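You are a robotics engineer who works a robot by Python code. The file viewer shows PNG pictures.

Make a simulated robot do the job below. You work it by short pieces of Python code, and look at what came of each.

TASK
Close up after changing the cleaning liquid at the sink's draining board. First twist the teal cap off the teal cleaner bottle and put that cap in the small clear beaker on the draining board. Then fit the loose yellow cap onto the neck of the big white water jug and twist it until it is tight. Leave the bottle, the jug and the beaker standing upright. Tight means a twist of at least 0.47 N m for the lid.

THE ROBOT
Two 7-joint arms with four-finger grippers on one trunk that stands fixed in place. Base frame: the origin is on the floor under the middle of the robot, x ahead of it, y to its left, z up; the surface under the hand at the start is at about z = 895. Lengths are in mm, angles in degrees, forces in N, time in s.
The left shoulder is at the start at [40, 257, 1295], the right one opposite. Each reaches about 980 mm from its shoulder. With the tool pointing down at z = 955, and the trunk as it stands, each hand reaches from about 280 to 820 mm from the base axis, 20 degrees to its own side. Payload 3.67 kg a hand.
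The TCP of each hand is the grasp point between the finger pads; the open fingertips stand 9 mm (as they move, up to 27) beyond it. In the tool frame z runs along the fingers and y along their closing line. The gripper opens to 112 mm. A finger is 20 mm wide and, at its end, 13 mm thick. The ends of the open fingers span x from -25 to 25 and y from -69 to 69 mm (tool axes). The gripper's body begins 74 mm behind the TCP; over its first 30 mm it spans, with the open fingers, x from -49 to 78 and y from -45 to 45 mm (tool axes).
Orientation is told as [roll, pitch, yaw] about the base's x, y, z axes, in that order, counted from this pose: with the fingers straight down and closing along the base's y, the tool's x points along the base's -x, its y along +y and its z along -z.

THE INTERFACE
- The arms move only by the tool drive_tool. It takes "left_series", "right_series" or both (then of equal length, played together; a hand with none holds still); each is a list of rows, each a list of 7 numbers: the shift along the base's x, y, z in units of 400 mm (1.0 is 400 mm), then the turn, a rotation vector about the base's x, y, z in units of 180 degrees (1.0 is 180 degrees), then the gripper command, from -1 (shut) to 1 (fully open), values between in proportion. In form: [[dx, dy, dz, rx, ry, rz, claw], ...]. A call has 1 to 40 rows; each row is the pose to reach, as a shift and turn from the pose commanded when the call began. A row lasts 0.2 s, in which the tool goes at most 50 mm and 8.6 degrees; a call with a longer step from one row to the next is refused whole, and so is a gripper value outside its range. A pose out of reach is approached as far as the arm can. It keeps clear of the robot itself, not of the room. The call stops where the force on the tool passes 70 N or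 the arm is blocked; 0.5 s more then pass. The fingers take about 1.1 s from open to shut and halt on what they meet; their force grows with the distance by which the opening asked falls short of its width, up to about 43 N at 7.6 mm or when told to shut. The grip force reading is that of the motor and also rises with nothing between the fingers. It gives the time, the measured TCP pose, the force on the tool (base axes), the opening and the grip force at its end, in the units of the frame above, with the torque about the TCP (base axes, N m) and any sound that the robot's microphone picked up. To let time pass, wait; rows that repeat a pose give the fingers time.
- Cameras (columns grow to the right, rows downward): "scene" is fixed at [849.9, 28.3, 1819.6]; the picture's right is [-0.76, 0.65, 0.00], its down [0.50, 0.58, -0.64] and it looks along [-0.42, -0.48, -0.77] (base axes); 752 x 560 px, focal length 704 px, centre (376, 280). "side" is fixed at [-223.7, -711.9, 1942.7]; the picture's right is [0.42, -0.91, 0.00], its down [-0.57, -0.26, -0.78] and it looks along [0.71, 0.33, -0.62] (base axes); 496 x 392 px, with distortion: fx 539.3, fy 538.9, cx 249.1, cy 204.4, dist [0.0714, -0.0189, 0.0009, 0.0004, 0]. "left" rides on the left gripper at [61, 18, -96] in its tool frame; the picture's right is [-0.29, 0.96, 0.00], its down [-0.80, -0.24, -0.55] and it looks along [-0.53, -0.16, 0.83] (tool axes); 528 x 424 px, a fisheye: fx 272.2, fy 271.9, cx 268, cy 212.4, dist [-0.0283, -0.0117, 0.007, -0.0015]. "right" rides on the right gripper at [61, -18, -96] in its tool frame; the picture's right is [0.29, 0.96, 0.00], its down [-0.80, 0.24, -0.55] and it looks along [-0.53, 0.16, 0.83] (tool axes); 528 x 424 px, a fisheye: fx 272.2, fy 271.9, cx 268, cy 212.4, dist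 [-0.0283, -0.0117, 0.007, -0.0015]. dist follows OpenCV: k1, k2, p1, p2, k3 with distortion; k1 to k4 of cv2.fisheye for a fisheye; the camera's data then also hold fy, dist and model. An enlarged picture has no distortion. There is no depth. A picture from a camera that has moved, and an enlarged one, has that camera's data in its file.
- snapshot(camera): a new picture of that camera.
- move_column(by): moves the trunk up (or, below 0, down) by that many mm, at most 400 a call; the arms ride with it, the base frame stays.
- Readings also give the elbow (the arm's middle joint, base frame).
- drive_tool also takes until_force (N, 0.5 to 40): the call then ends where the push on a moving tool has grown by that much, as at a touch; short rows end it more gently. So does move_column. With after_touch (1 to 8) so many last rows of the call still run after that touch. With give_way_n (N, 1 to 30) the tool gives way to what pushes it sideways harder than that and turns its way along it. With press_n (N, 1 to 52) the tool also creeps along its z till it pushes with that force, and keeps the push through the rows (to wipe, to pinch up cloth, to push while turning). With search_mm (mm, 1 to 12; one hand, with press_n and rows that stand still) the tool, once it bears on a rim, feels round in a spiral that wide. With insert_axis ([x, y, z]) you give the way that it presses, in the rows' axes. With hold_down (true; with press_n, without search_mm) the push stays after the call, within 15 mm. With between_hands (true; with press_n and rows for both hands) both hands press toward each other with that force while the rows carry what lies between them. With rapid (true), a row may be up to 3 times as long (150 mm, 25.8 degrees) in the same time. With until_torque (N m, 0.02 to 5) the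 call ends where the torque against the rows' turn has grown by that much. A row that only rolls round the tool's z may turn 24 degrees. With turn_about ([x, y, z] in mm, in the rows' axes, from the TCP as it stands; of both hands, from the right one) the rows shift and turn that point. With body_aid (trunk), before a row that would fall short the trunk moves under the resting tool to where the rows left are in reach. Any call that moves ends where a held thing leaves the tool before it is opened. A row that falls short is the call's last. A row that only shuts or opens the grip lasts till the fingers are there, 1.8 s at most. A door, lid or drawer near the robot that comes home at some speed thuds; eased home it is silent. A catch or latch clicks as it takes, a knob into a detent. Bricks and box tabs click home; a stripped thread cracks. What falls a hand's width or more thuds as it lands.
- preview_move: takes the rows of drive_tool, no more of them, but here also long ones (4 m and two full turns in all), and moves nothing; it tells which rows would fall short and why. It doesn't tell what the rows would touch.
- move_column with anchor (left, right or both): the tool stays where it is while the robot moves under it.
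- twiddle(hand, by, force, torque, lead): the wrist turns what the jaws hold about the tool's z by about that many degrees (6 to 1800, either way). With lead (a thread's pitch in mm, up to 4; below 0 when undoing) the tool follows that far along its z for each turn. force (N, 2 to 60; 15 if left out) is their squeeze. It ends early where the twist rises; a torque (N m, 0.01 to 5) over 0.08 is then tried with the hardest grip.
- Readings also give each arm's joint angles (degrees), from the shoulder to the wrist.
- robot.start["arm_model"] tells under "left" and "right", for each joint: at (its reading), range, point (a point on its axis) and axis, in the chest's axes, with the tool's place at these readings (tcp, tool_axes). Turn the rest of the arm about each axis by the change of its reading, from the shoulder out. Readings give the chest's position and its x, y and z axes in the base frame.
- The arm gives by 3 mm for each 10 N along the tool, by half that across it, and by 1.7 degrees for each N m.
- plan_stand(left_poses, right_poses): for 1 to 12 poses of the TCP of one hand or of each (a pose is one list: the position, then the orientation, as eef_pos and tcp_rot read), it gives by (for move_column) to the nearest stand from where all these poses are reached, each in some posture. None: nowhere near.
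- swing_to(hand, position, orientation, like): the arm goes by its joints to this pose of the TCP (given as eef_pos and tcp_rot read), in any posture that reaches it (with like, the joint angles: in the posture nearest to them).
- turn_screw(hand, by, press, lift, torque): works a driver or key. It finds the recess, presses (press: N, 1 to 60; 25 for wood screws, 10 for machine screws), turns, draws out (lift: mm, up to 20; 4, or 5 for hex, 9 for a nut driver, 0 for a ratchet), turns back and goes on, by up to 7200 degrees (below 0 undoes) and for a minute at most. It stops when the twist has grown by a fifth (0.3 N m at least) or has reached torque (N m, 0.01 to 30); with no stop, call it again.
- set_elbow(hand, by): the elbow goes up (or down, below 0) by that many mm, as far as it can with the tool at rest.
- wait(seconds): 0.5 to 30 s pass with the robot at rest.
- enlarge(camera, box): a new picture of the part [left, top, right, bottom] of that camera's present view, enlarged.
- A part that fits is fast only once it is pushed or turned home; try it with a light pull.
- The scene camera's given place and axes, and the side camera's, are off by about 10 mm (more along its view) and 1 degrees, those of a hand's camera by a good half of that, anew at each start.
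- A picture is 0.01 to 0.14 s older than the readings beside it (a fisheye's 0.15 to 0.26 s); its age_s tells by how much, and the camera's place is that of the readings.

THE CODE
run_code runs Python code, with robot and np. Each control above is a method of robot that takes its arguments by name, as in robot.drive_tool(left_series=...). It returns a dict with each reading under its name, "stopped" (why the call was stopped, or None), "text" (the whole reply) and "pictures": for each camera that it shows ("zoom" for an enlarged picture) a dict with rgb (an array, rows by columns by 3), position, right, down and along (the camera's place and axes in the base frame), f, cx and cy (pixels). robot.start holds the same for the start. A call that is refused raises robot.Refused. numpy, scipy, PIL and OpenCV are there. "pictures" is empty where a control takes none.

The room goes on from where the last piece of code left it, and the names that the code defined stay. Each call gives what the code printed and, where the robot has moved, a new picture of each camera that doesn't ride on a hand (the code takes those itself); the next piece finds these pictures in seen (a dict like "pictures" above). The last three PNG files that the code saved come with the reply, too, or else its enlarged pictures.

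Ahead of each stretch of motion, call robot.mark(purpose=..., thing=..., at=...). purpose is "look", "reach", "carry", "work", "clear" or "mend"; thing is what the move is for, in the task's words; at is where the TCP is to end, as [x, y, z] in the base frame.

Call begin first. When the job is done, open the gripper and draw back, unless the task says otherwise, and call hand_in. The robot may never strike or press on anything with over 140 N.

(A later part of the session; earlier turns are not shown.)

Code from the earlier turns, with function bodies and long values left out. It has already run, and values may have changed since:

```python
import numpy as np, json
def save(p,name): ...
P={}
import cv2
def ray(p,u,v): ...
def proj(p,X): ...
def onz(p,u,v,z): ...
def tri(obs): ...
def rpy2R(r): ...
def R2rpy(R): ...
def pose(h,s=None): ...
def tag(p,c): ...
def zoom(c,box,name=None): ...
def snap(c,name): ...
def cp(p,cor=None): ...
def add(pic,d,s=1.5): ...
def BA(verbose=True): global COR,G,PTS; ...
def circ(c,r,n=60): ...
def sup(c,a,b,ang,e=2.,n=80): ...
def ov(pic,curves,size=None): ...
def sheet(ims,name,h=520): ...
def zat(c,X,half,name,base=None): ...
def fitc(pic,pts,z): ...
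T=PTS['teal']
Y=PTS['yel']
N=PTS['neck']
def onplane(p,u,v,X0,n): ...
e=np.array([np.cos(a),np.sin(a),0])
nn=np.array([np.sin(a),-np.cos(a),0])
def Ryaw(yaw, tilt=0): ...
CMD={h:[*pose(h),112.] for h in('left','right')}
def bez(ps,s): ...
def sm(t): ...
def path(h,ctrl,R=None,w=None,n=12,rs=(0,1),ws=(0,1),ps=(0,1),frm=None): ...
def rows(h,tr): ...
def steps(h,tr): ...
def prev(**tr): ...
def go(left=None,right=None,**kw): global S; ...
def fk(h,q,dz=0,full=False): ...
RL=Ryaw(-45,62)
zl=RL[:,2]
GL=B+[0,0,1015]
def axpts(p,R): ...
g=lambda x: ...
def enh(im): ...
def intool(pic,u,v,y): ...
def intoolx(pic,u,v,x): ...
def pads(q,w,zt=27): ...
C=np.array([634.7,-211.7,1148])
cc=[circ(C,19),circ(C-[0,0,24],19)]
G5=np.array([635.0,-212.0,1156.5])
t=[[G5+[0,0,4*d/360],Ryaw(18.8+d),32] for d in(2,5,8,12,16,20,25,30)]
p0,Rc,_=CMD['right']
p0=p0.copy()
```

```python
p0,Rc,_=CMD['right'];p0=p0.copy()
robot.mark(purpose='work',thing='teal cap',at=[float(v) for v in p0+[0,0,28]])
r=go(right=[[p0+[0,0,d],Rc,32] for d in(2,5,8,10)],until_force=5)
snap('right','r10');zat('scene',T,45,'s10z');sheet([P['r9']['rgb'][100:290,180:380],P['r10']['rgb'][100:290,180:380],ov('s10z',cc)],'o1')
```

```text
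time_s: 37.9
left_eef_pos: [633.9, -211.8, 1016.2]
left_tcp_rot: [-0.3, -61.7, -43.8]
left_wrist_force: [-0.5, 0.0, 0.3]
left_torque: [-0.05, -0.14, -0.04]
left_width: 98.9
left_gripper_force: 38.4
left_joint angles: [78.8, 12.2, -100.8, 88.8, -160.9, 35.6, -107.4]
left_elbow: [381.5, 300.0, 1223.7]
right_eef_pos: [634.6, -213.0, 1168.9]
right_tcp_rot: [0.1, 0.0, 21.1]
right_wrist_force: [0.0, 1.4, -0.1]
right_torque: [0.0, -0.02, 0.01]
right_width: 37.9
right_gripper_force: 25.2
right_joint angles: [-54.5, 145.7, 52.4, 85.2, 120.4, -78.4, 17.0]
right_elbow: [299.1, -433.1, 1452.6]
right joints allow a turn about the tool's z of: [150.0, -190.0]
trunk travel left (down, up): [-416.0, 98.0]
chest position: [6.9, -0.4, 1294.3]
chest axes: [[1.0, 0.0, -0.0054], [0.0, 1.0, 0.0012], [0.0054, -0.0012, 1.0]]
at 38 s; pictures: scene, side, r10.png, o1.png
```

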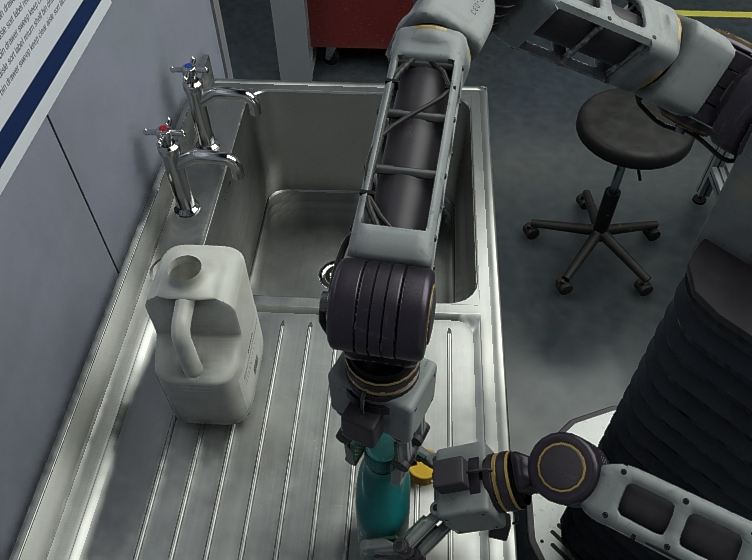

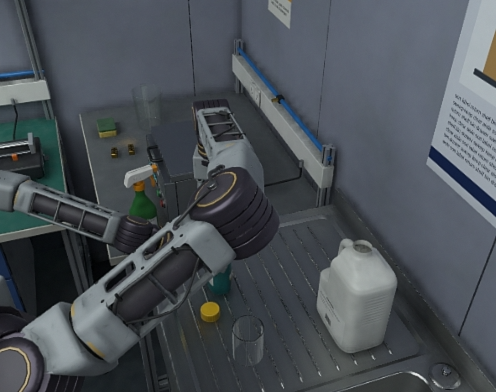

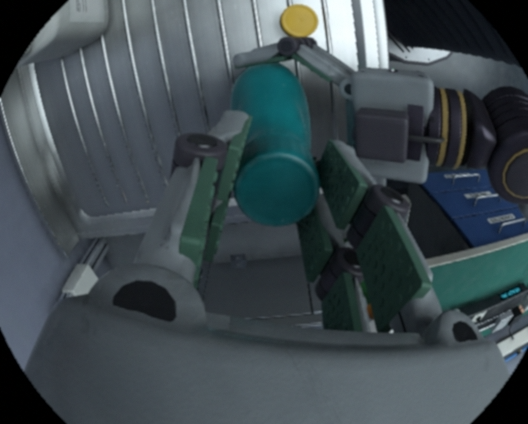

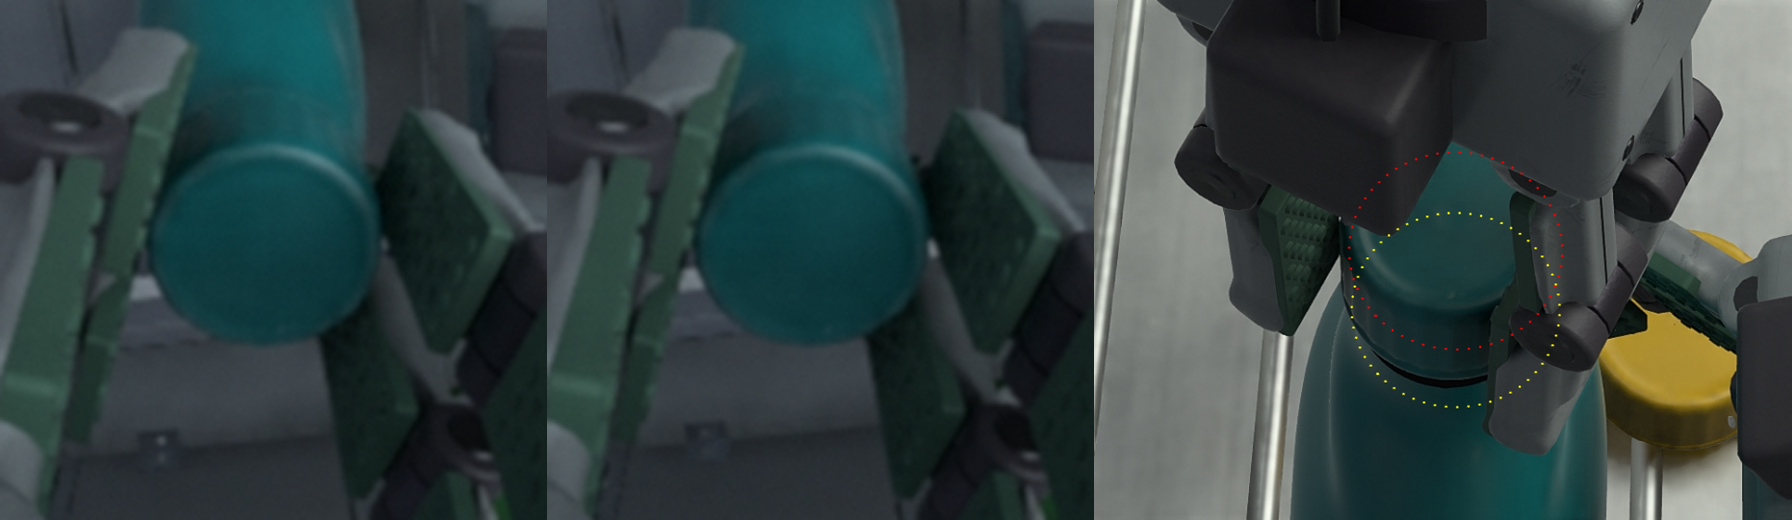

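```python
BK=np.array([465.7,-381.2,988.0])
p0,Rc,_=CMD['right']
tr_=path('right',[p0+[0,0,70],[520,-330,1235],BK+[0,0,170],BK+[0,0,62]],Ryaw(15),32,n=16)
tl=path('left',[GL-110*zl,GL-170*zl,GL-215*zl+35*e+[0,0,20]],Ryaw(-45,50),112,n=16,ws=(0,.05),ps=(.25,1),rs=(.45,1))
prev(left=tl,right=tr_)
for a,b in zip(tl,tr_): print((RL.T@(a[0]-GL)).round(1),a[2],b[0].round())
```

```text
left (np.float64(28.7), np.float64(2.0))
right (np.float64(33.0), np.float64(0.6))
every row is in reach
[0. 0. 0.] 112.0 [ 635. -214. 1172.]
[0. 0. 0.] 112.0 [ 633. -216. 1183.]
[0. 0. 0.] 112.0 [ 625. -223. 1197.]
[0. 0. 0.] 112.0 [ 611. -237. 1207.]
[-0.   0.  -4.6] 112.0 [ 593. -256. 1213.]
[ -0.    0.  -17.2] 112.0 [ 572. -277. 1212.]
[ -0.    0.1 -36.2] 112.0 [ 549. -299. 1206.]
[ -0.1   0.3 -60.1] 112.0 [ 528. -321. 1194.]
[ -0.5   1.  -87.2] 112.0 [ 508. -340. 1176.]
[  -1.3    2.6 -115.9] 112.0 [ 491. -356. 1154.]
[  -3.     5.9 -144.3] 112.0 [ 479. -368. 1129.]
[  -5.8   11.5 -170.7] 112.0 [ 472. -376. 1105.]
[  -9.5   18.8 -193.1] 112.0 [ 468. -379. 1083.]
[ -13.4   26.6 -210. ] 112.0 [ 466. -381. 1065.]
[ -16.5   32.7 -220.7] 112.0 [ 466. -381. 1054.]
[ -17.7   35.  -224.4] 112.0 [ 466. -381. 1050.]
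at 38 s; pictures: scene, side
```

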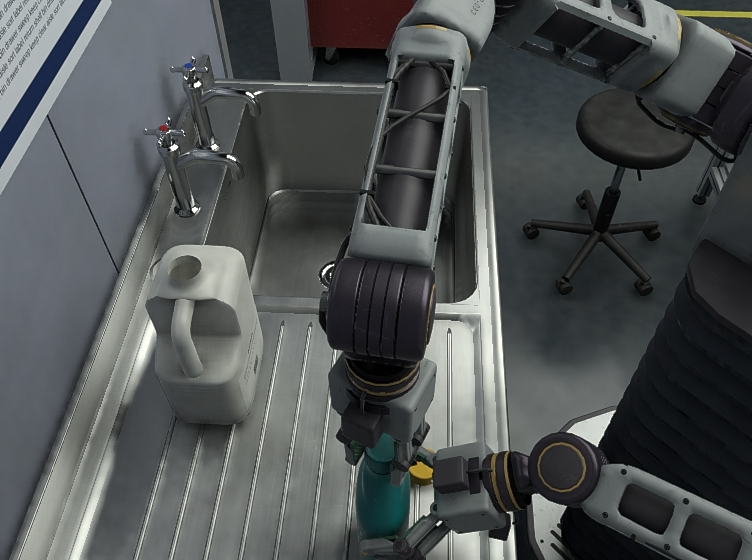

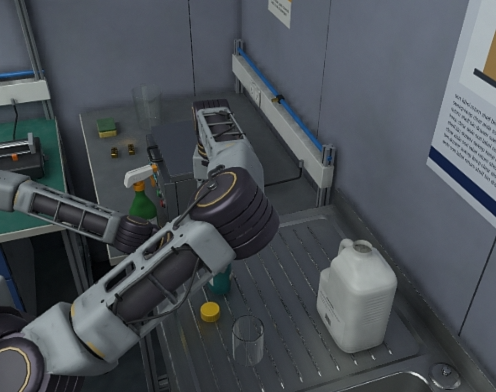

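```python
tr_=path('right',[p0+[0,0,45],p0+[0,0,70],[510,-335,1235],BK+[0,0,170],BK+[0,0,60]],Ryaw(15),32,n=18)
tl=path('left',[GL-110*zl,GL-170*zl,GL-215*zl+35*e+[0,0,20]],Ryaw(-45,50),112,n=18,ws=(.17,.25),ps=(.38,1),rs=(.6,1))
print(steps('left',tl),steps('right',tr_))
robot.mark(purpose='carry',thing='teal cap to the small clear beaker',at=[465.7,-381.2,1018.])
go(left=tl,right=tr_)
snap('right','r11');snap('left','l11')
cb=[circ(BK,35.5),circ(BK-[0,0,93],34)]
zat('right',BK,100,'r11z','r11');zat('left',BK,45,'l11z','l11');zat('scene',BK,60,'s11z')
sheet([ov(n,cb) for n in('r11z','l11z','s11z')],'o1')
```

```text
(np.float64(31.1), np.float64(2.5)) (np.float64(30.3), np.float64(0.5))
time_s: 41.8
left_eef_pos: [524.8, -52.7, 1136.9]
left_tcp_rot: [-0.2, -50.0, -43.8]
left_wrist_force: [-0.1, 0.5, -0.6]
left_torque: [0.0, -0.02, 0.0]
left_width: 112.0
left_gripper_force: 0.1
left_joint angles: [99.0, 40.0, -100.5, 125.2, -128.7, 48.2, -120.6]
left_elbow: [325.9, 455.6, 1334.6]
right_eef_pos: [465.4, -381.0, 1047.9]
right_tcp_rot: [-0.1, -0.1, 14.9]
right_wrist_force: [0.3, 0.4, -0.6]
right_torque: [-0.03, 0.01, 0.01]
right_width: 37.9
right_gripper_force: 24.8
right_joint angles: [-40.3, 105.2, 32.6, 119.2, 95.7, -76.7, 22.7]
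right_elbow: [130.1, -589.8, 1363.0]
left joints allow a turn about the tool's z of: [120.0, -350.0]
right joints allow a turn about the tool's z of: [150.0, -190.0]
trunk travel left (down, up): [-416.0, 98.0]
chest position: [4.8, -2.1, 1293.6]
chest axes: [[1.0, 0.0, -0.004], [0.0, 1.0, 0.0013], [0.004, -0.0013, 1.0]]
at 42 s; pictures: scene, side, r11.png, l11.png, o1.png
```

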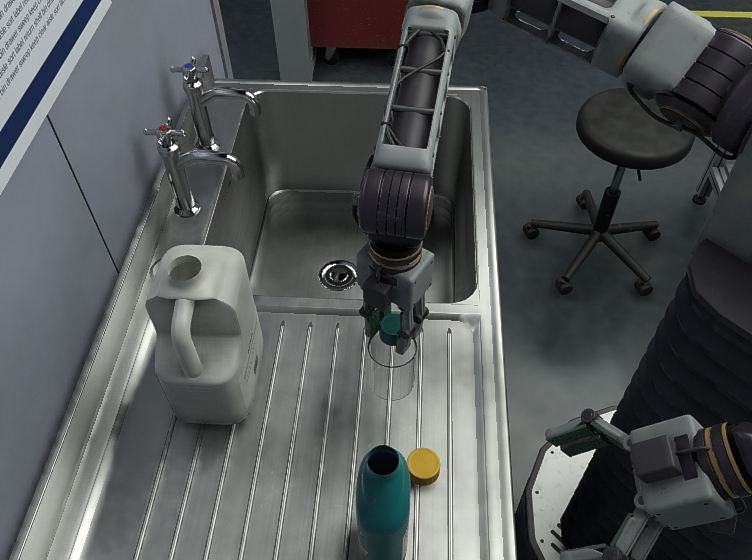

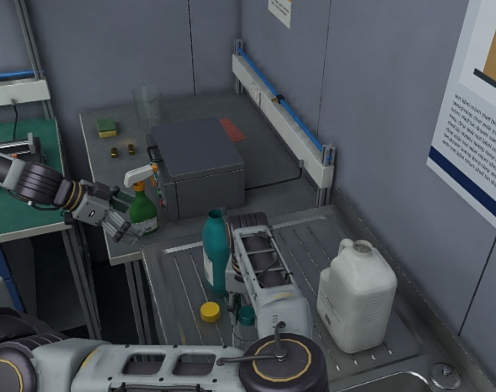

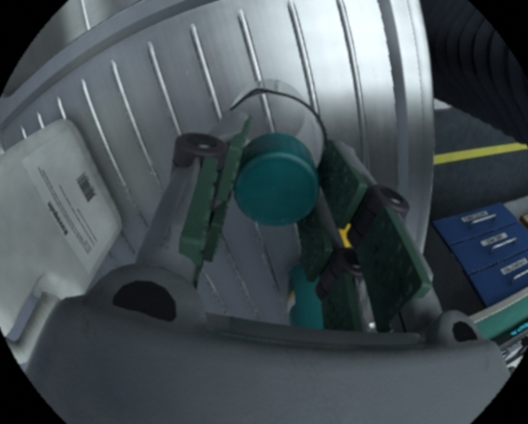

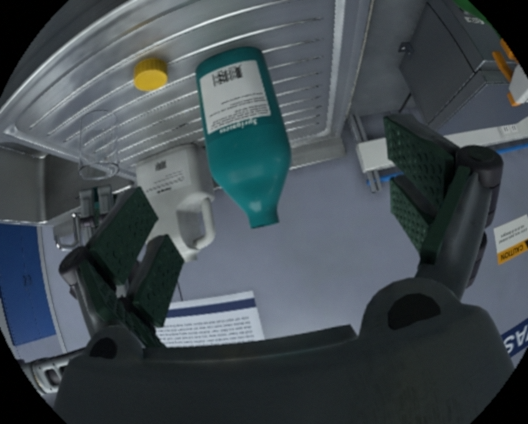

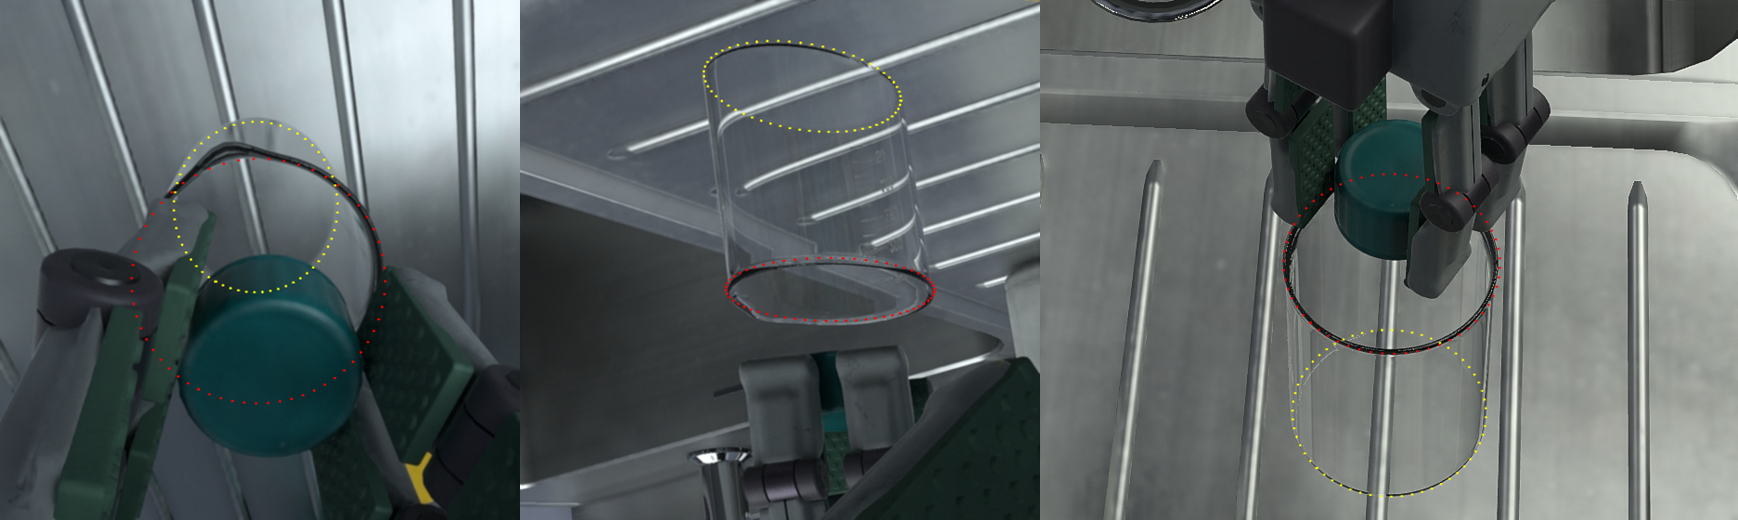

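```python
D=np.array([465.5,-381.6,1019.0])
t=path('right',[D],n=6)
t+=[[D,t[-1][1],32],[D,t[-1][1],42],[D,t[-1][1],47],[D,t[-1][1],47]]
go(right=t)
snap('right','r12');snap('left','l12')
zat('right',BK,100,'r12z','r12');zat('left',BK,45,'l12z','l12');zat('scene',BK,60,'s12z')
sheet([ov(n,cb) for n in('r12z','l12z','s12z')],'o1')
```

```text
time_s: 44.3
left_eef_pos: [525.0, -52.7, 1137.2]
left_tcp_rot: [-0.1, -50.0, -43.8]
left_wrist_force: [-0.7, 0.2, 0.3]
left_mean force: [-0.12, 0.17, 0.03]
left_torque: [-0.01, -0.01, 0.01]
left_width: 112.0
left_gripper_force: 0.2
left_joint angles: [99.0, 40.0, -100.5, 125.2, -128.8, 48.3, -120.6]
left_elbow: [324.5, 456.5, 1332.5]
right_eef_pos: [465.8, -380.4, 1018.8]
right_tcp_rot: [0.0, 0.0, 14.9]
right_wrist_force: [0.3, -0.2, 0.0]
right_mean force: [0.15, 0.21, 0.16]
right_torque: [0.02, 0.01, -0.03]
right_width: 46.4
right_gripper_force: 0.0
right_joint angles: [-44.9, 105.8, 32.8, 118.6, 93.5, -73.1, 23.2]
right_elbow: [138.6, -587.6, 1354.7]
right joints allow a turn about the tool's z of: [150.0, -190.0]
trunk travel left (down, up): [-416.0, 98.0]
chest position: [6.1, -2.3, 1295.4]
chest axes: [[1.0, 0.0, -0.0041], [0.0, 1.0, 0.0012], [0.0041, -0.0012, 1.0]]
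heard: thud
at 44 s; pictures: scene, side, r12.png, l12.png, o1.png
```

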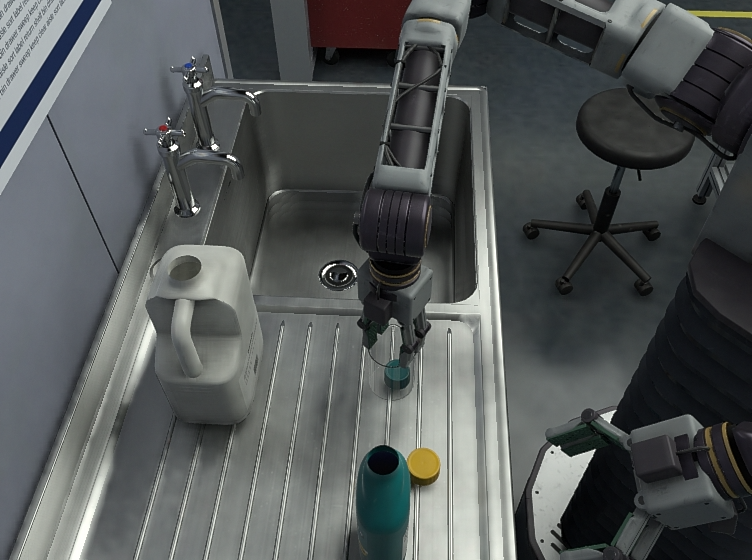

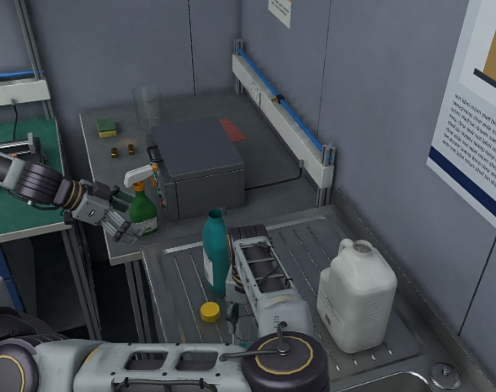

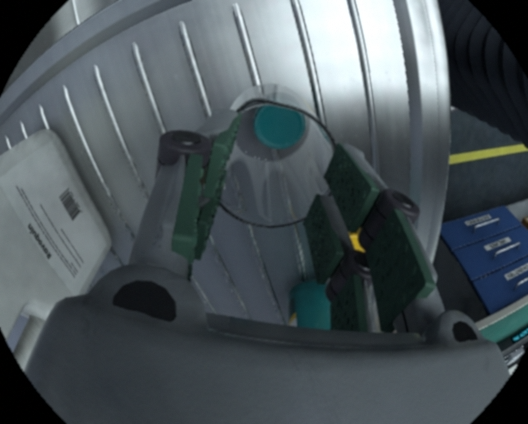

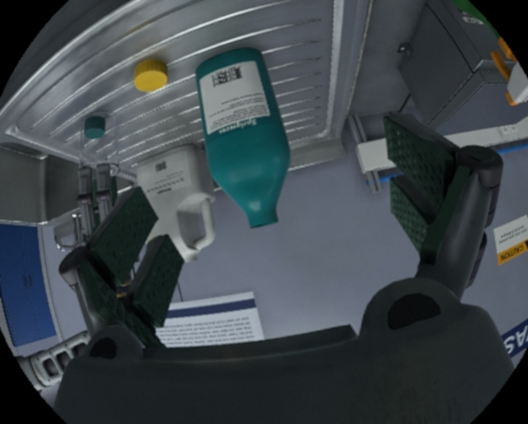

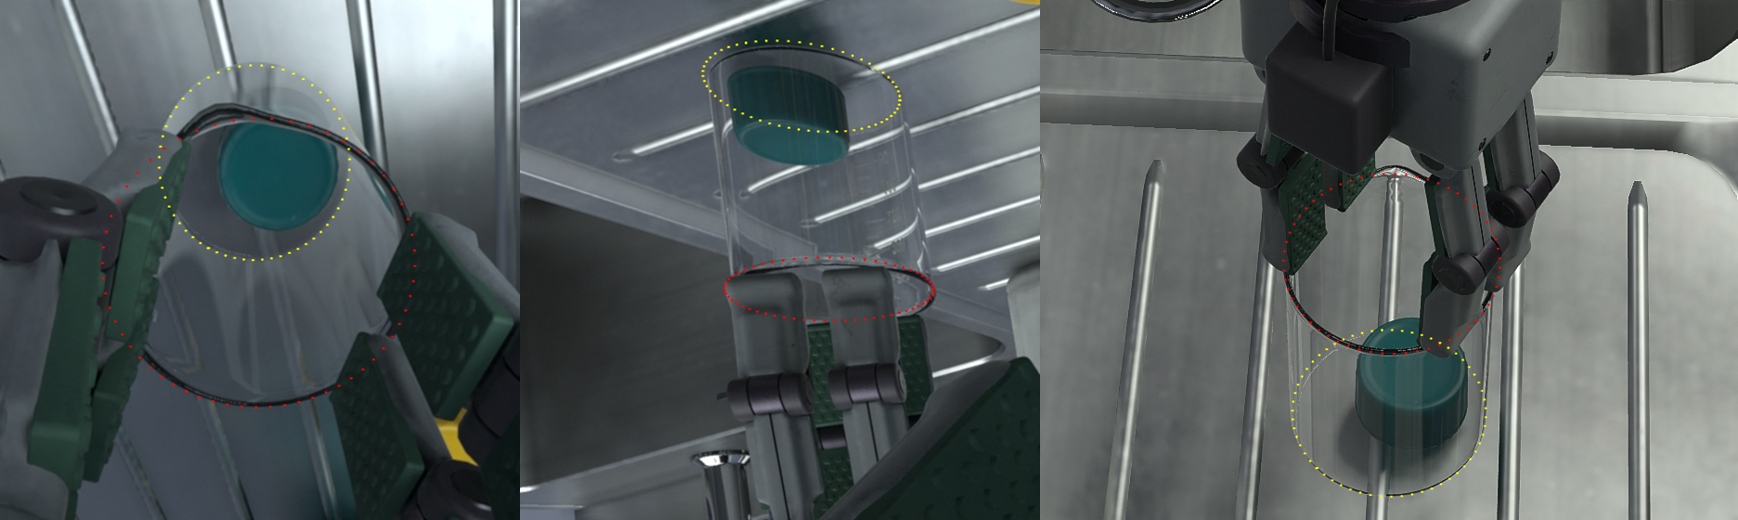

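```python
zat('left',Y,30,'l12y','l12');zat('scene',Y,30,'s12y');zat('side',Y,25,'d12y')
cy=[circ(Y-[0,0,1],22.8),circ(Y-[0,0,19.5],22.8)]
sheet([ov(n,cy) for n in('l12y','s12y','d12y')],'o1')
bot=sup([635.5,-212,0],51,31,46,2.6,200)[:,:2]
def rect(x0,x1,y0,y1): return np.array([[x,y,0] for x in np.linspace(x0,x1,12) for y in np.linspace(y0,y1,12)])
parts={'body':rect(-31,31,-45,45),'box':rect(-50,-30,-22,22),'cam':rect(30,95,-42,5),'fing':rect(-27,27,-54,54)}
for yaw in(-10,0,15,30,45,60,75,90,105):
    print(yaw,{k:int(np.min(np.linalg.norm((v@Ryaw(yaw).T+Y)[:,None,:2]-bot[None],axis=2))) for k,v in parts.items()})
zat('left',N,40,'l12n','l12');zat('scene',N,35,'s12n');zat('side',N,25,'d12n')
cn=[circ(N,21),circ(N-[0,0,10],21)]
sheet([ov(n,cn) for n in('l12n','s12n','d12n')],'o2')
print('tap',onz(cp('scene'),187,208,912),'wall',[((onz(cp('scene'),*uv,930)-N)@nn).round() for uv in[(117,272),(10,525)]])
```

```text
-10 {'body': 25, 'box': 8, 'cam': 89, 'fing': 29}
0 {'body': 30, 'box': 11, 'cam': 91, 'fing': 34}
15 {'body': 31, 'box': 12, 'cam': 92, 'fing': 35}
30 {'body': 27, 'box': 8, 'cam': 88, 'fing': 31}
45 {'body': 18, 'box': 10, 'cam': 79, 'fing': 22}
60 {'body': 9, 'box': 19, 'cam': 67, 'fing': 8}
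75 {'body': 9, 'box': 31, 'cam': 53, 'fing': 2}
90 {'body': 16, 'box': 40, 'cam': 40, 'fing': 7}
105 {'body': 17, 'box': 49, 'cam': 27, 'fing': 8}
tap [ 503.90590275 -896.52341694  912.        ] wall [np.float64(202.0), np.float64(215.0)]
at 44 s; pictures: o1.png, o2.png
```

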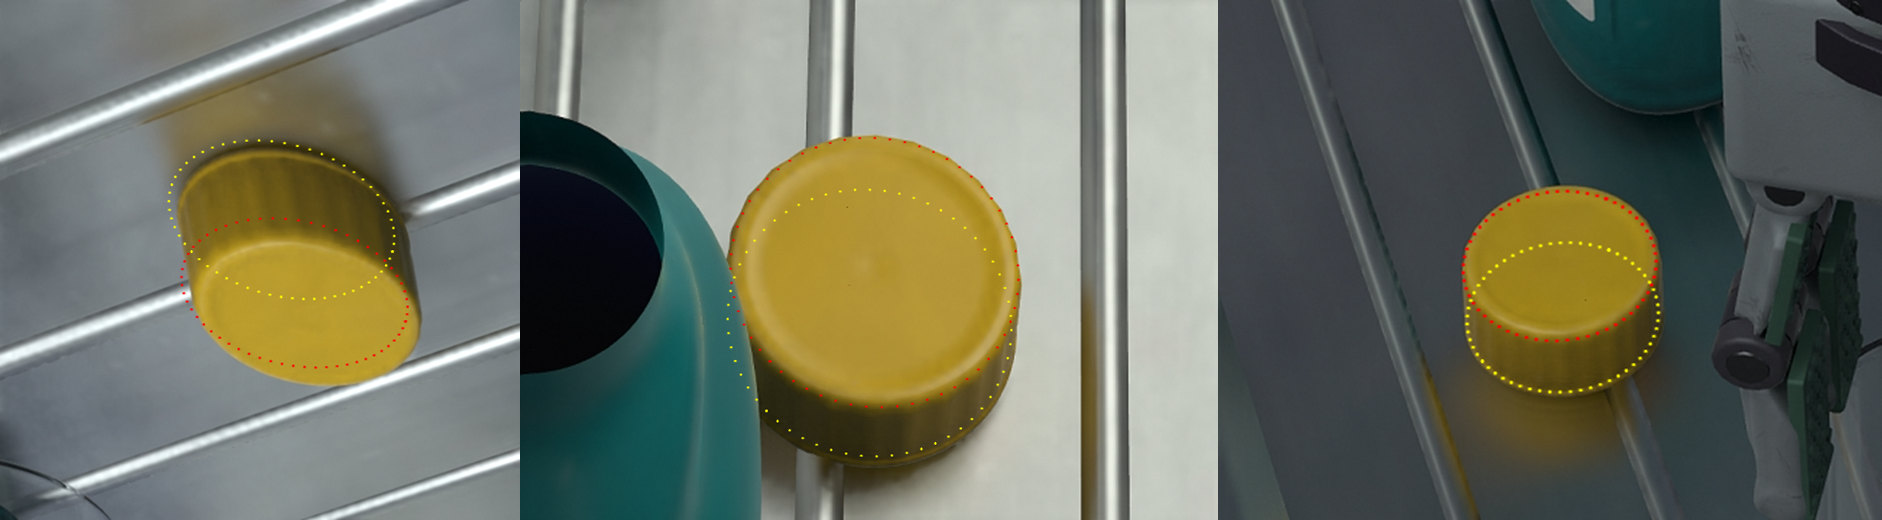

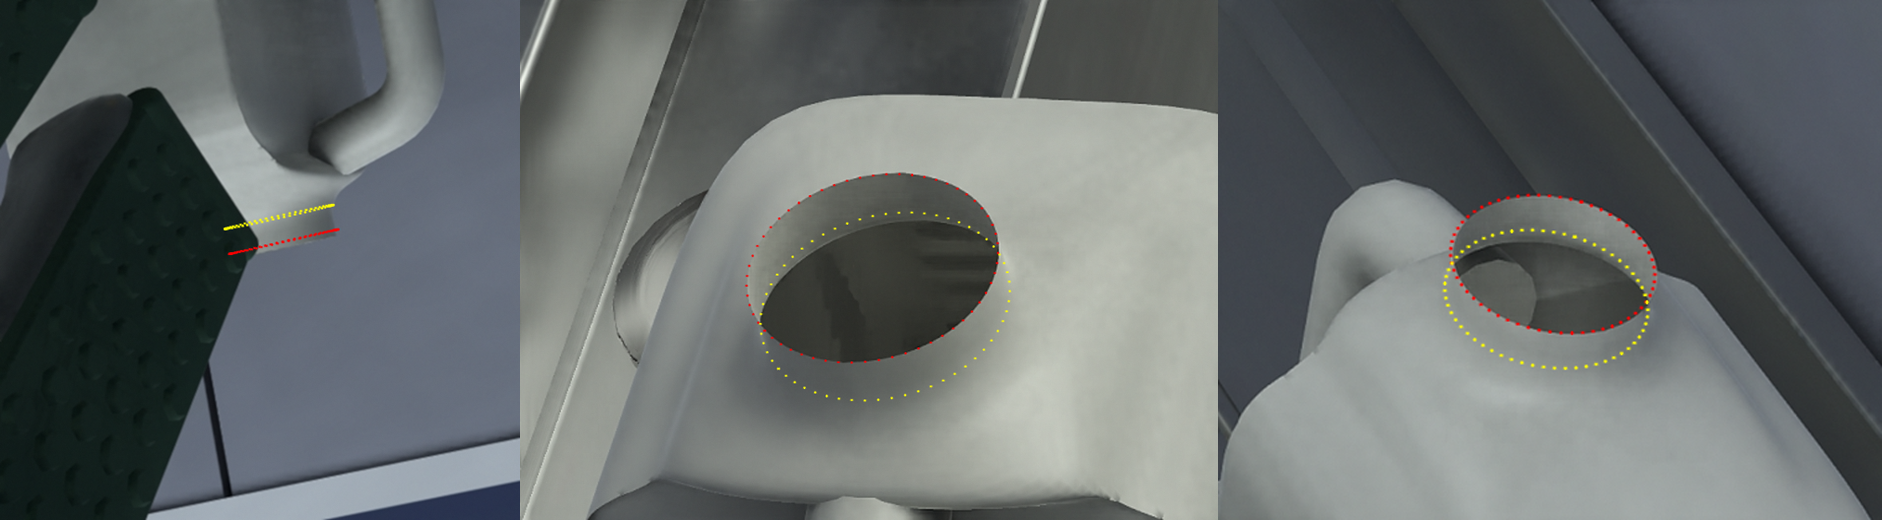

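```python
p0=CMD['right'][0]
YG=np.array([529.4,-247.6,926.0])
t=path('right',[p0+[0,0,45],[520,-268,1075],YG+[0,0,110],YG+[0,0,32]],Ryaw(10),68,n=13,ws=(.2,.6))
pv=robot.preview_move(right_series=rows('right',t+[[YG,Ryaw(10),68]]))['text'];print(pv,steps('right',t))
if pv.startswith('every'):
    robot.mark(purpose='reach',thing='yellow cap',at=[float(v) for v in YG])
    go(right=t)
    snap('right','r13');zat('right',Y,60,'r13z','r13');zat('scene',Y+[0,0,60],80,'s13z')
    sheet([ov(n,cy) for n in('r13z','s13z')],'o1',528)
```

```text
every row is in reach (np.float64(26.2), np.float64(0.6))
time_s: 47.2
left_eef_pos: [524.8, -52.3, 1137.3]
left_tcp_rot: [-0.1, -50.0, -43.8]
left_wrist_force: [0.8, 0.4, 0.4]
left_torque: [0.01, 0.03, 0.01]
left_width: 112.0
left_gripper_force: 0.1
left_joint angles: [99.0, 40.0, -100.4, 125.3, -128.9, 48.4, -120.5]
left_elbow: [324.5, 456.5, 1332.5]
right_eef_pos: [528.3, -246.0, 958.7]
right_tcp_rot: [-0.2, -0.3, 9.9]
right_wrist_force: [0.0, -0.3, -0.1]
right_torque: [0.03, -0.02, -0.01]
right_width: 67.9
right_gripper_force: 0.1
right_joint angles: [-60.8, 136.8, 37.7, 108.0, 102.6, -54.8, 41.2]
right_elbow: [288.9, -483.6, 1405.4]
right joints allow a turn about the tool's z of: [130.0, -210.0]
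trunk travel left (down, up): [-416.0, 98.0]
chest position: [4.9, -0.9, 1295.5]
chest axes: [[1.0, 0.0, -0.0046], [0.0, 1.0, 0.0007], [0.0046, -0.0007, 1.0]]
at 47 s; pictures: scene, side, r13.png, o1.png
```

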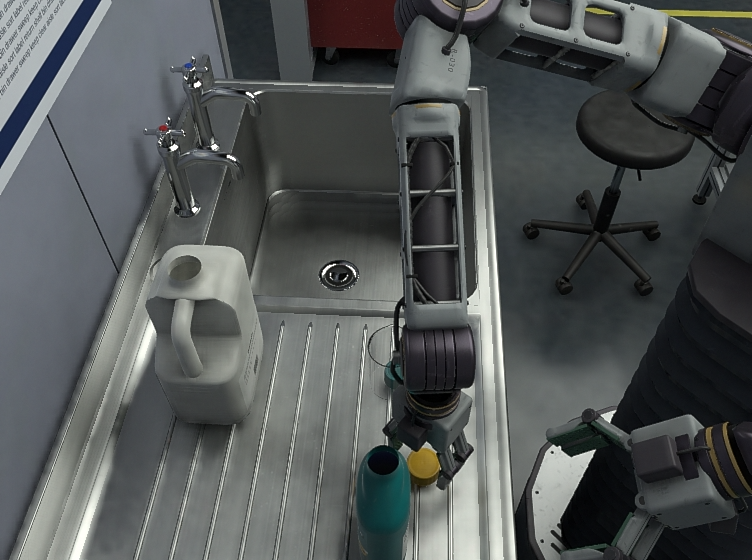

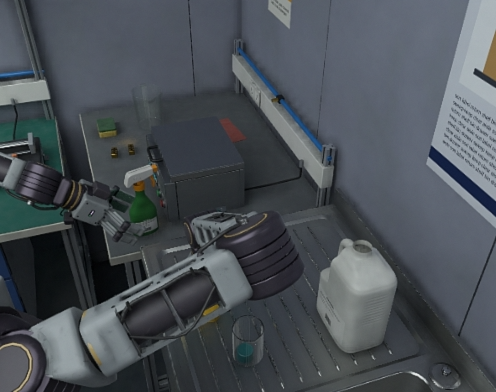

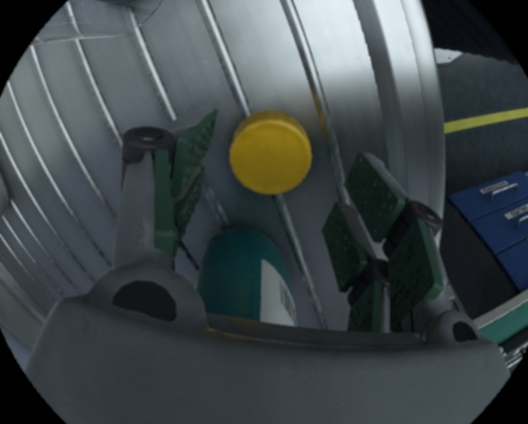

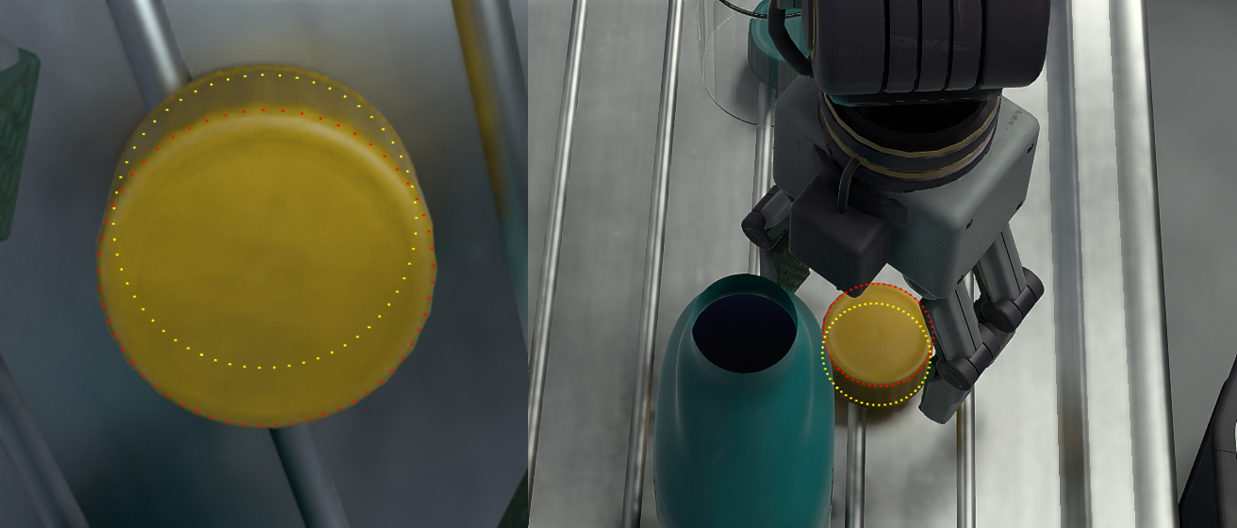

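```python
YG=np.array([530.3,-249.0,925.8]);RY=rpy2R([.15,.25,10])
t=path('right',[YG],RY,60,n=6)
t+=[[YG,RY,50],[YG,RY,44],[YG,RY,36],[YG,RY,36]]
go(right=t)
snap('right','r14');zat('right',Y,70,'r14z','r14');zat('left',Y,35,'l14z','l12')
sheet([ov(n,cy) for n in('r14z','l14z')],'o1',528)
```

```text
time_s: 50.0
left_eef_pos: [525.0, -52.3, 1137.3]
left_tcp_rot: [-0.2, -50.0, -43.8]
left_wrist_force: [-1.0, -0.6, -0.3]
left_mean force: [0.02, -0.09, -0.03]
left_torque: [0.0, -0.01, -0.01]
left_width: 112.0
left_gripper_force: 0.1
left_joint angles: [99.0, 40.0, -100.4, 125.3, -128.9, 48.4, -120.5]
left_elbow: [324.5, 456.5, 1332.5]
right_eef_pos: [530.3, -247.6, 925.3]
right_tcp_rot: [0.2, 0.0, 10.0]
right_wrist_force: [-0.6, 0.9, 1.0]
right_mean force: [0.19, -0.1, 0.14]
right_torque: [0.01, 0.0, -0.01]
right_width: 45.7
right_gripper_force: 35.7
right_joint angles: [-64.7, 138.3, 37.2, 105.6, 101.7, -51.9, 41.0]
right_elbow: [299.8, -476.5, 1390.8]
right joints allow a turn about the tool's z of: [130.0, -210.0]
trunk travel left (down, up): [-416.0, 98.0]
chest position: [5.0, -0.9, 1295.5]
chest axes: [[1.0, 0.0, -0.0047], [0.0, 1.0, 0.0006], [0.0047, -0.0006, 1.0]]
at 50 s; pictures: scene, side, r14.png, o1.png
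```

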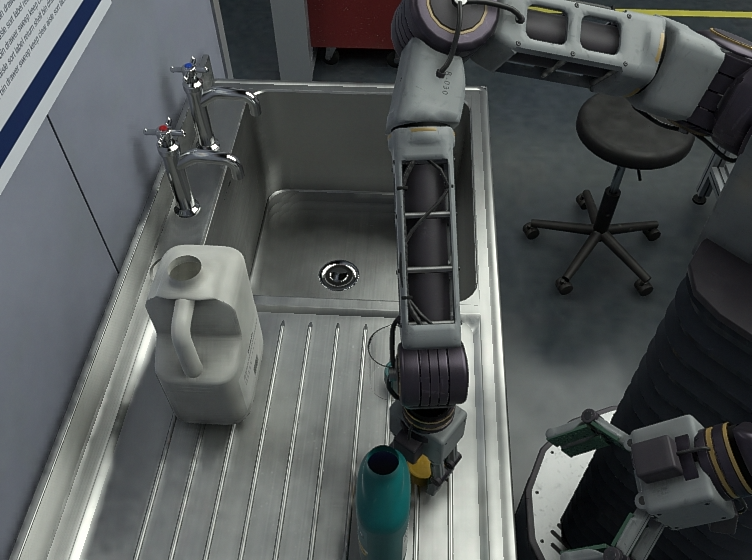

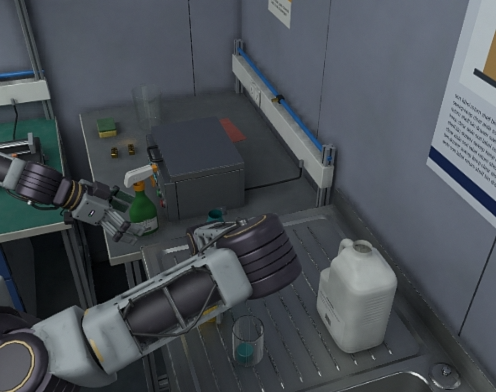

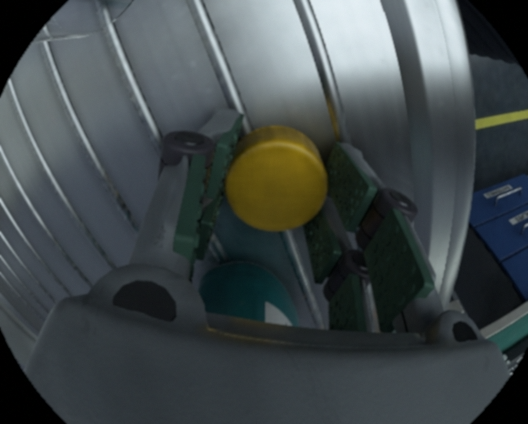

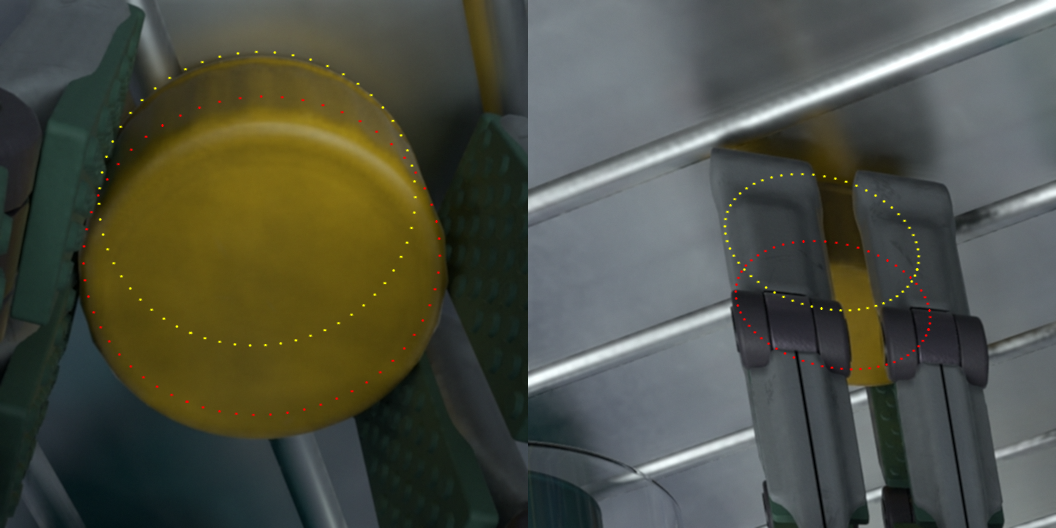

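```python
p0=CMD['right'][0]
NA=np.array([655.5,-563.3,1198.])
t=path('right',[p0+[-8,-3,130],[505,-290,1230],[640,-540,1290],NA+[0,0,70],NA],Ryaw(152),36,n=29,rs=(.14,1))
pv=robot.preview_move(right_series=rows('right',t))['text'];print(pv,steps('right',t))
print([(int(p[2]),min(int(np.min(np.linalg.norm((v@R.T+p)[:,None,:2]-bot[None],axis=2))) for v in parts.values()),int(np.linalg.norm((p-N)[:2]))) for p,R,w in t])
if pv.startswith('every'):
    robot.mark(purpose='carry',thing='yellow cap to the neck of the water jug',at=[655.5,-563.3,1172.])
    go(right=t)
    snap('right','r15');zat('right',N+[0,0,30],80,'r15z','r15');zat('scene',N+[0,0,15],35,'s15z');zat('side',N+[0,0,15],28,'d15z');zat('left',N+[0,0,15],40,'l15z','l12')
    p,R=pose('right');ch=cn+[circ(p+R[:,2]*31,23),circ(p+R[:,2]*11,23)]
    sheet([ov(n,ch) for n in('r15z','s15z')],'o1',600);sheet([ov(n,ch) for n in('d15z','l15z')],'o2',600)
```

```text
every row is in reach (np.float64(29.3), np.float64(8.5))
[(927, 12, 338), (933, 12, 338), (942, 13, 338), (955, 14, 337), (970, 15, 336), (988, 16, 334), (1008, 18, 331), (1029, 20, 325), (1052, 22, 318), (1076, 25, 308), (1100, 30, 295), (1123, 37, 279), (1145, 46, 261), (1166, 57, 240), (1185, 72, 218), (1201, 88, 194), (1216, 106, 170), (1228, 125, 144), (1238, 146, 119), (1245, 167, 95), (1250, 188, 71), (1251, 209, 48), (1247, 228, 28), (1239, 240, 12), (1226, 246, 4), (1214, 248, 1), (1205, 248, 0), (1199, 248, 0), (1198, 248, 0)]
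time_s: 56.1
left_eef_pos: [525.0, -52.7, 1137.2]
left_tcp_rot: [-0.1, -50.0, -43.8]
left_wrist_force: [-0.4, 0.2, 0.5]
left_torque: [-0.03, -0.02, -0.01]
left_width: 112.0
left_gripper_force: 0.1
left_joint angles: [99.0, 40.1, -100.5, 125.4, -128.9, 48.4, -120.5]
left_elbow: [325.5, 458.5, 1334.7]
right_eef_pos: [655.5, -564.0, 1197.2]
right_tcp_rot: [0.0, -0.3, 151.8]
right_wrist_force: [-0.1, -0.6, 0.1]
right_torque: [-0.01, 0.01, 0.01]
right_width: 45.7
right_gripper_force: 35.5
right_joint angles: [-57.2, 128.4, 49.9, 56.2, 113.7, -90.2, -154.1]
right_elbow: [253.1, -515.3, 1406.1]
right joints allow a turn about the tool's z of: [330.0, -20.0]
trunk travel left (down, up): [-416.0, 98.0]
chest position: [6.5, -1.2, 1296.3]
chest axes: [[1.0, 0.0, -0.0049], [0.0, 1.0, 0.0015], [0.0049, -0.0015, 1.0]]
at 56 s; pictures: scene, side, r15.png, o1.png, o2.png
```

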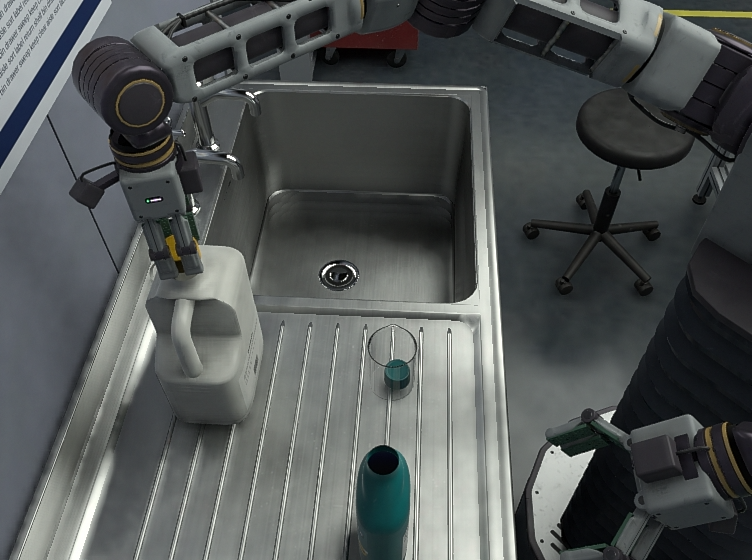

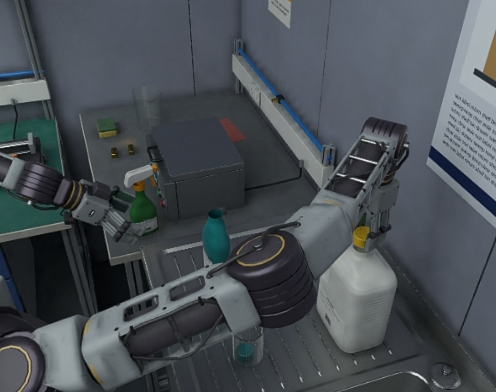

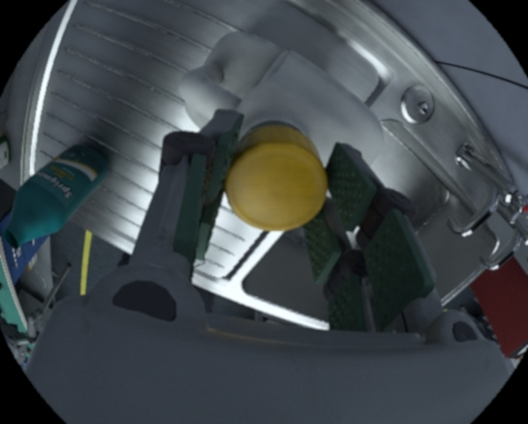

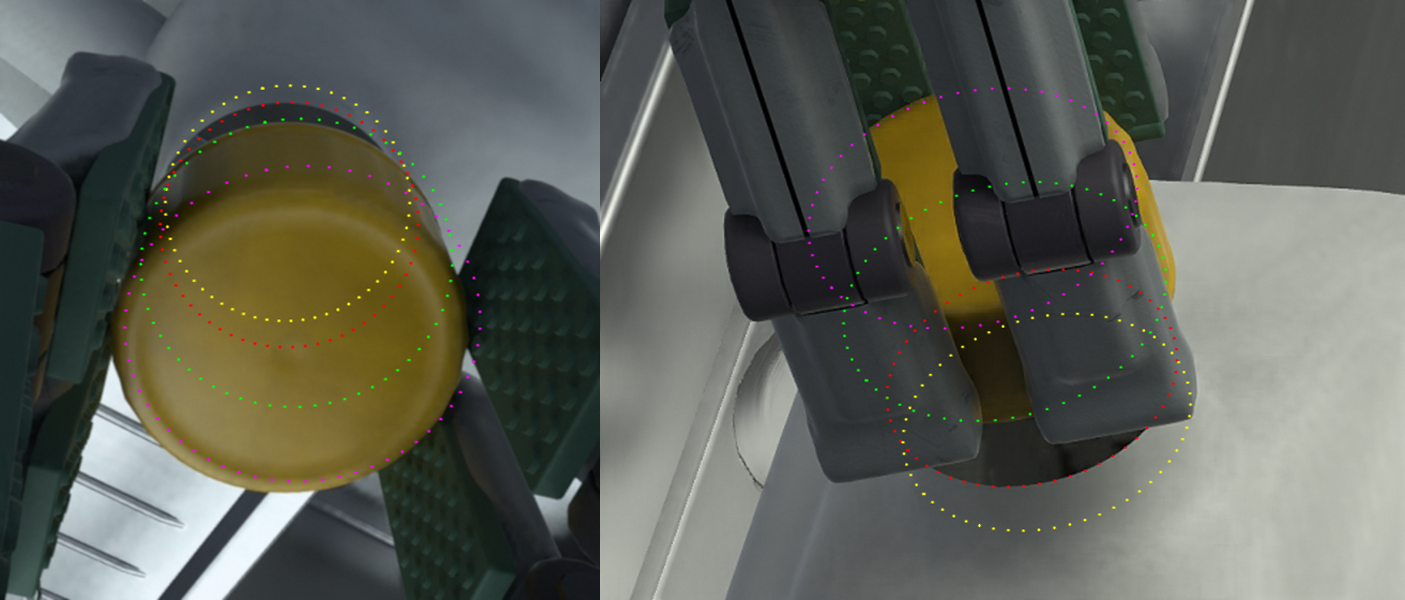

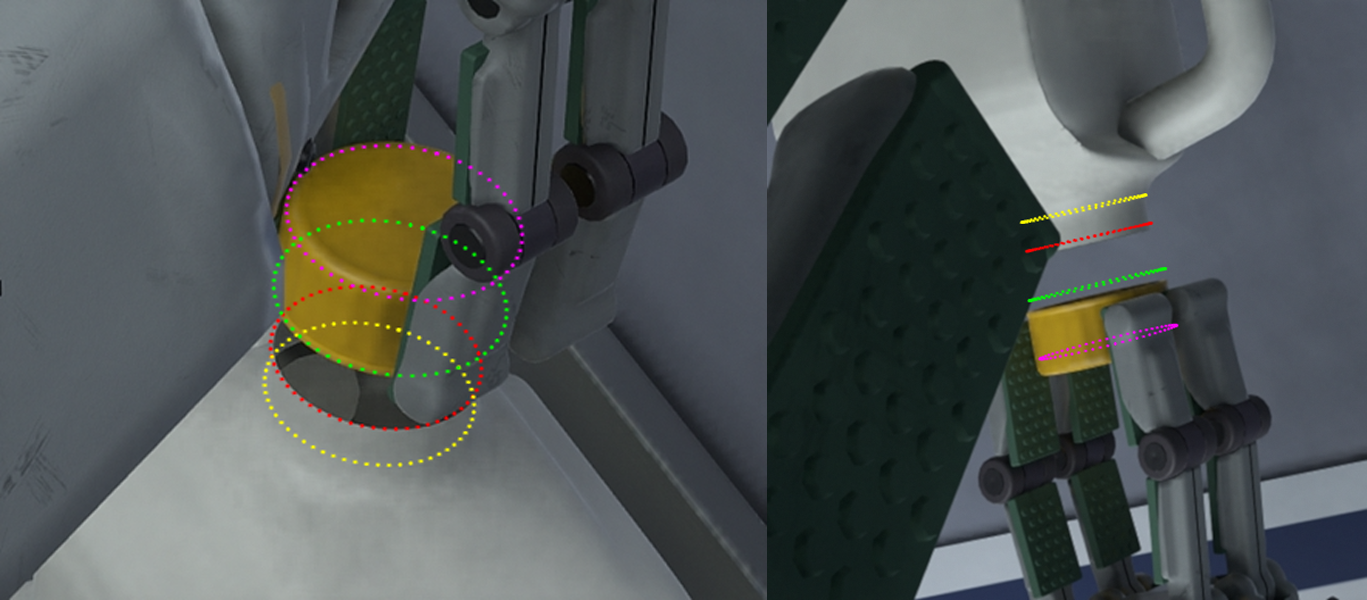

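```python
zoom('scene',[110,230,310,440]);
p0=CMD['right'][0].copy()
dz=[3,7,11,14.5,17,19,21,22.5,24,25.5,27,28.5,30,31.5]
t=[[p0+[0,0.5*min(1,(i+1)/3),-d],Ryaw(152+min(12,3*(i+1))),36] for i,d in enumerate(dz)]
r=go(right=t,until_force=4)
def look(i):
    snap('right',f'r{i}');zat('right',N+[0,0,10],80,f'r{i}z',f'r{i}');zat('scene',N+[0,0,15],35,f's{i}z');zat('side',N+[0,0,15],28,f'd{i}z');zat('left',N+[0,0,15],40,f'l{i}z','l12')
    P[f'j{i}']=zoom('scene',[110,230,310,440])
    p,R=pose('right');ch=cn+[circ(p+R[:,2]*31,23),circ(p+R[:,2]*11,23)]
    sheet([ov(f'{c}{i}z',ch) for c in 'rdl'],'o1',560)
    a=P['s_jug']['rgb'];b=P[f'j{i}']['rgb'].copy();b[cv2.Canny(cv2.GaussianBlur(a,(3,3),0),40,110)>0]=(255,0,0)
    sheet([ov(f's{i}z',ch),b],'o2',560)
look(16)
```

```text
time_s: 58.2
left_eef_pos: [525.1, -53.0, 1137.2]
left_tcp_rot: [-0.1, -50.0, -43.8]
left_wrist_force: [-0.2, -0.7, 0.2]
left_torque: [-0.01, 0.0, 0.02]
left_width: 112.0
left_gripper_force: 0.1
left_joint angles: [99.0, 40.1, -100.5, 125.5, -128.9, 48.4, -120.5]
left_elbow: [325.5, 458.5, 1334.7]
right_eef_pos: [655.9, -562.7, 1176.6]
right_tcp_rot: [0.1, 0.1, 163.8]
right_wrist_force: [2.4, -1.6, 1.2]
right_torque: [-0.09, -0.03, -0.02]
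right_width: 45.7
right_gripper_force: 35.9
right_joint angles: [-58.5, 127.4, 50.3, 57.9, 112.7, -88.4, -165.2]
right_elbow: [251.0, -519.7, 1399.3]
right joints allow a turn about the tool's z of: [350.0, 0.0]
trunk travel left (down, up): [-417.0, 97.0]
chest position: [6.8, -1.5, 1296.3]
chest axes: [[1.0, 0.0, -0.0051], [0.0, 1.0, 0.0017], [0.0051, -0.0017, 1.0]]
stopped in row 8 (right hand): the force on the tool changed by as much as was asked; the commanded pose now lies on the row's line, as far along as the tool got
at 58 s; pictures: scene, side, r16.png, o1.png, o2.png
```

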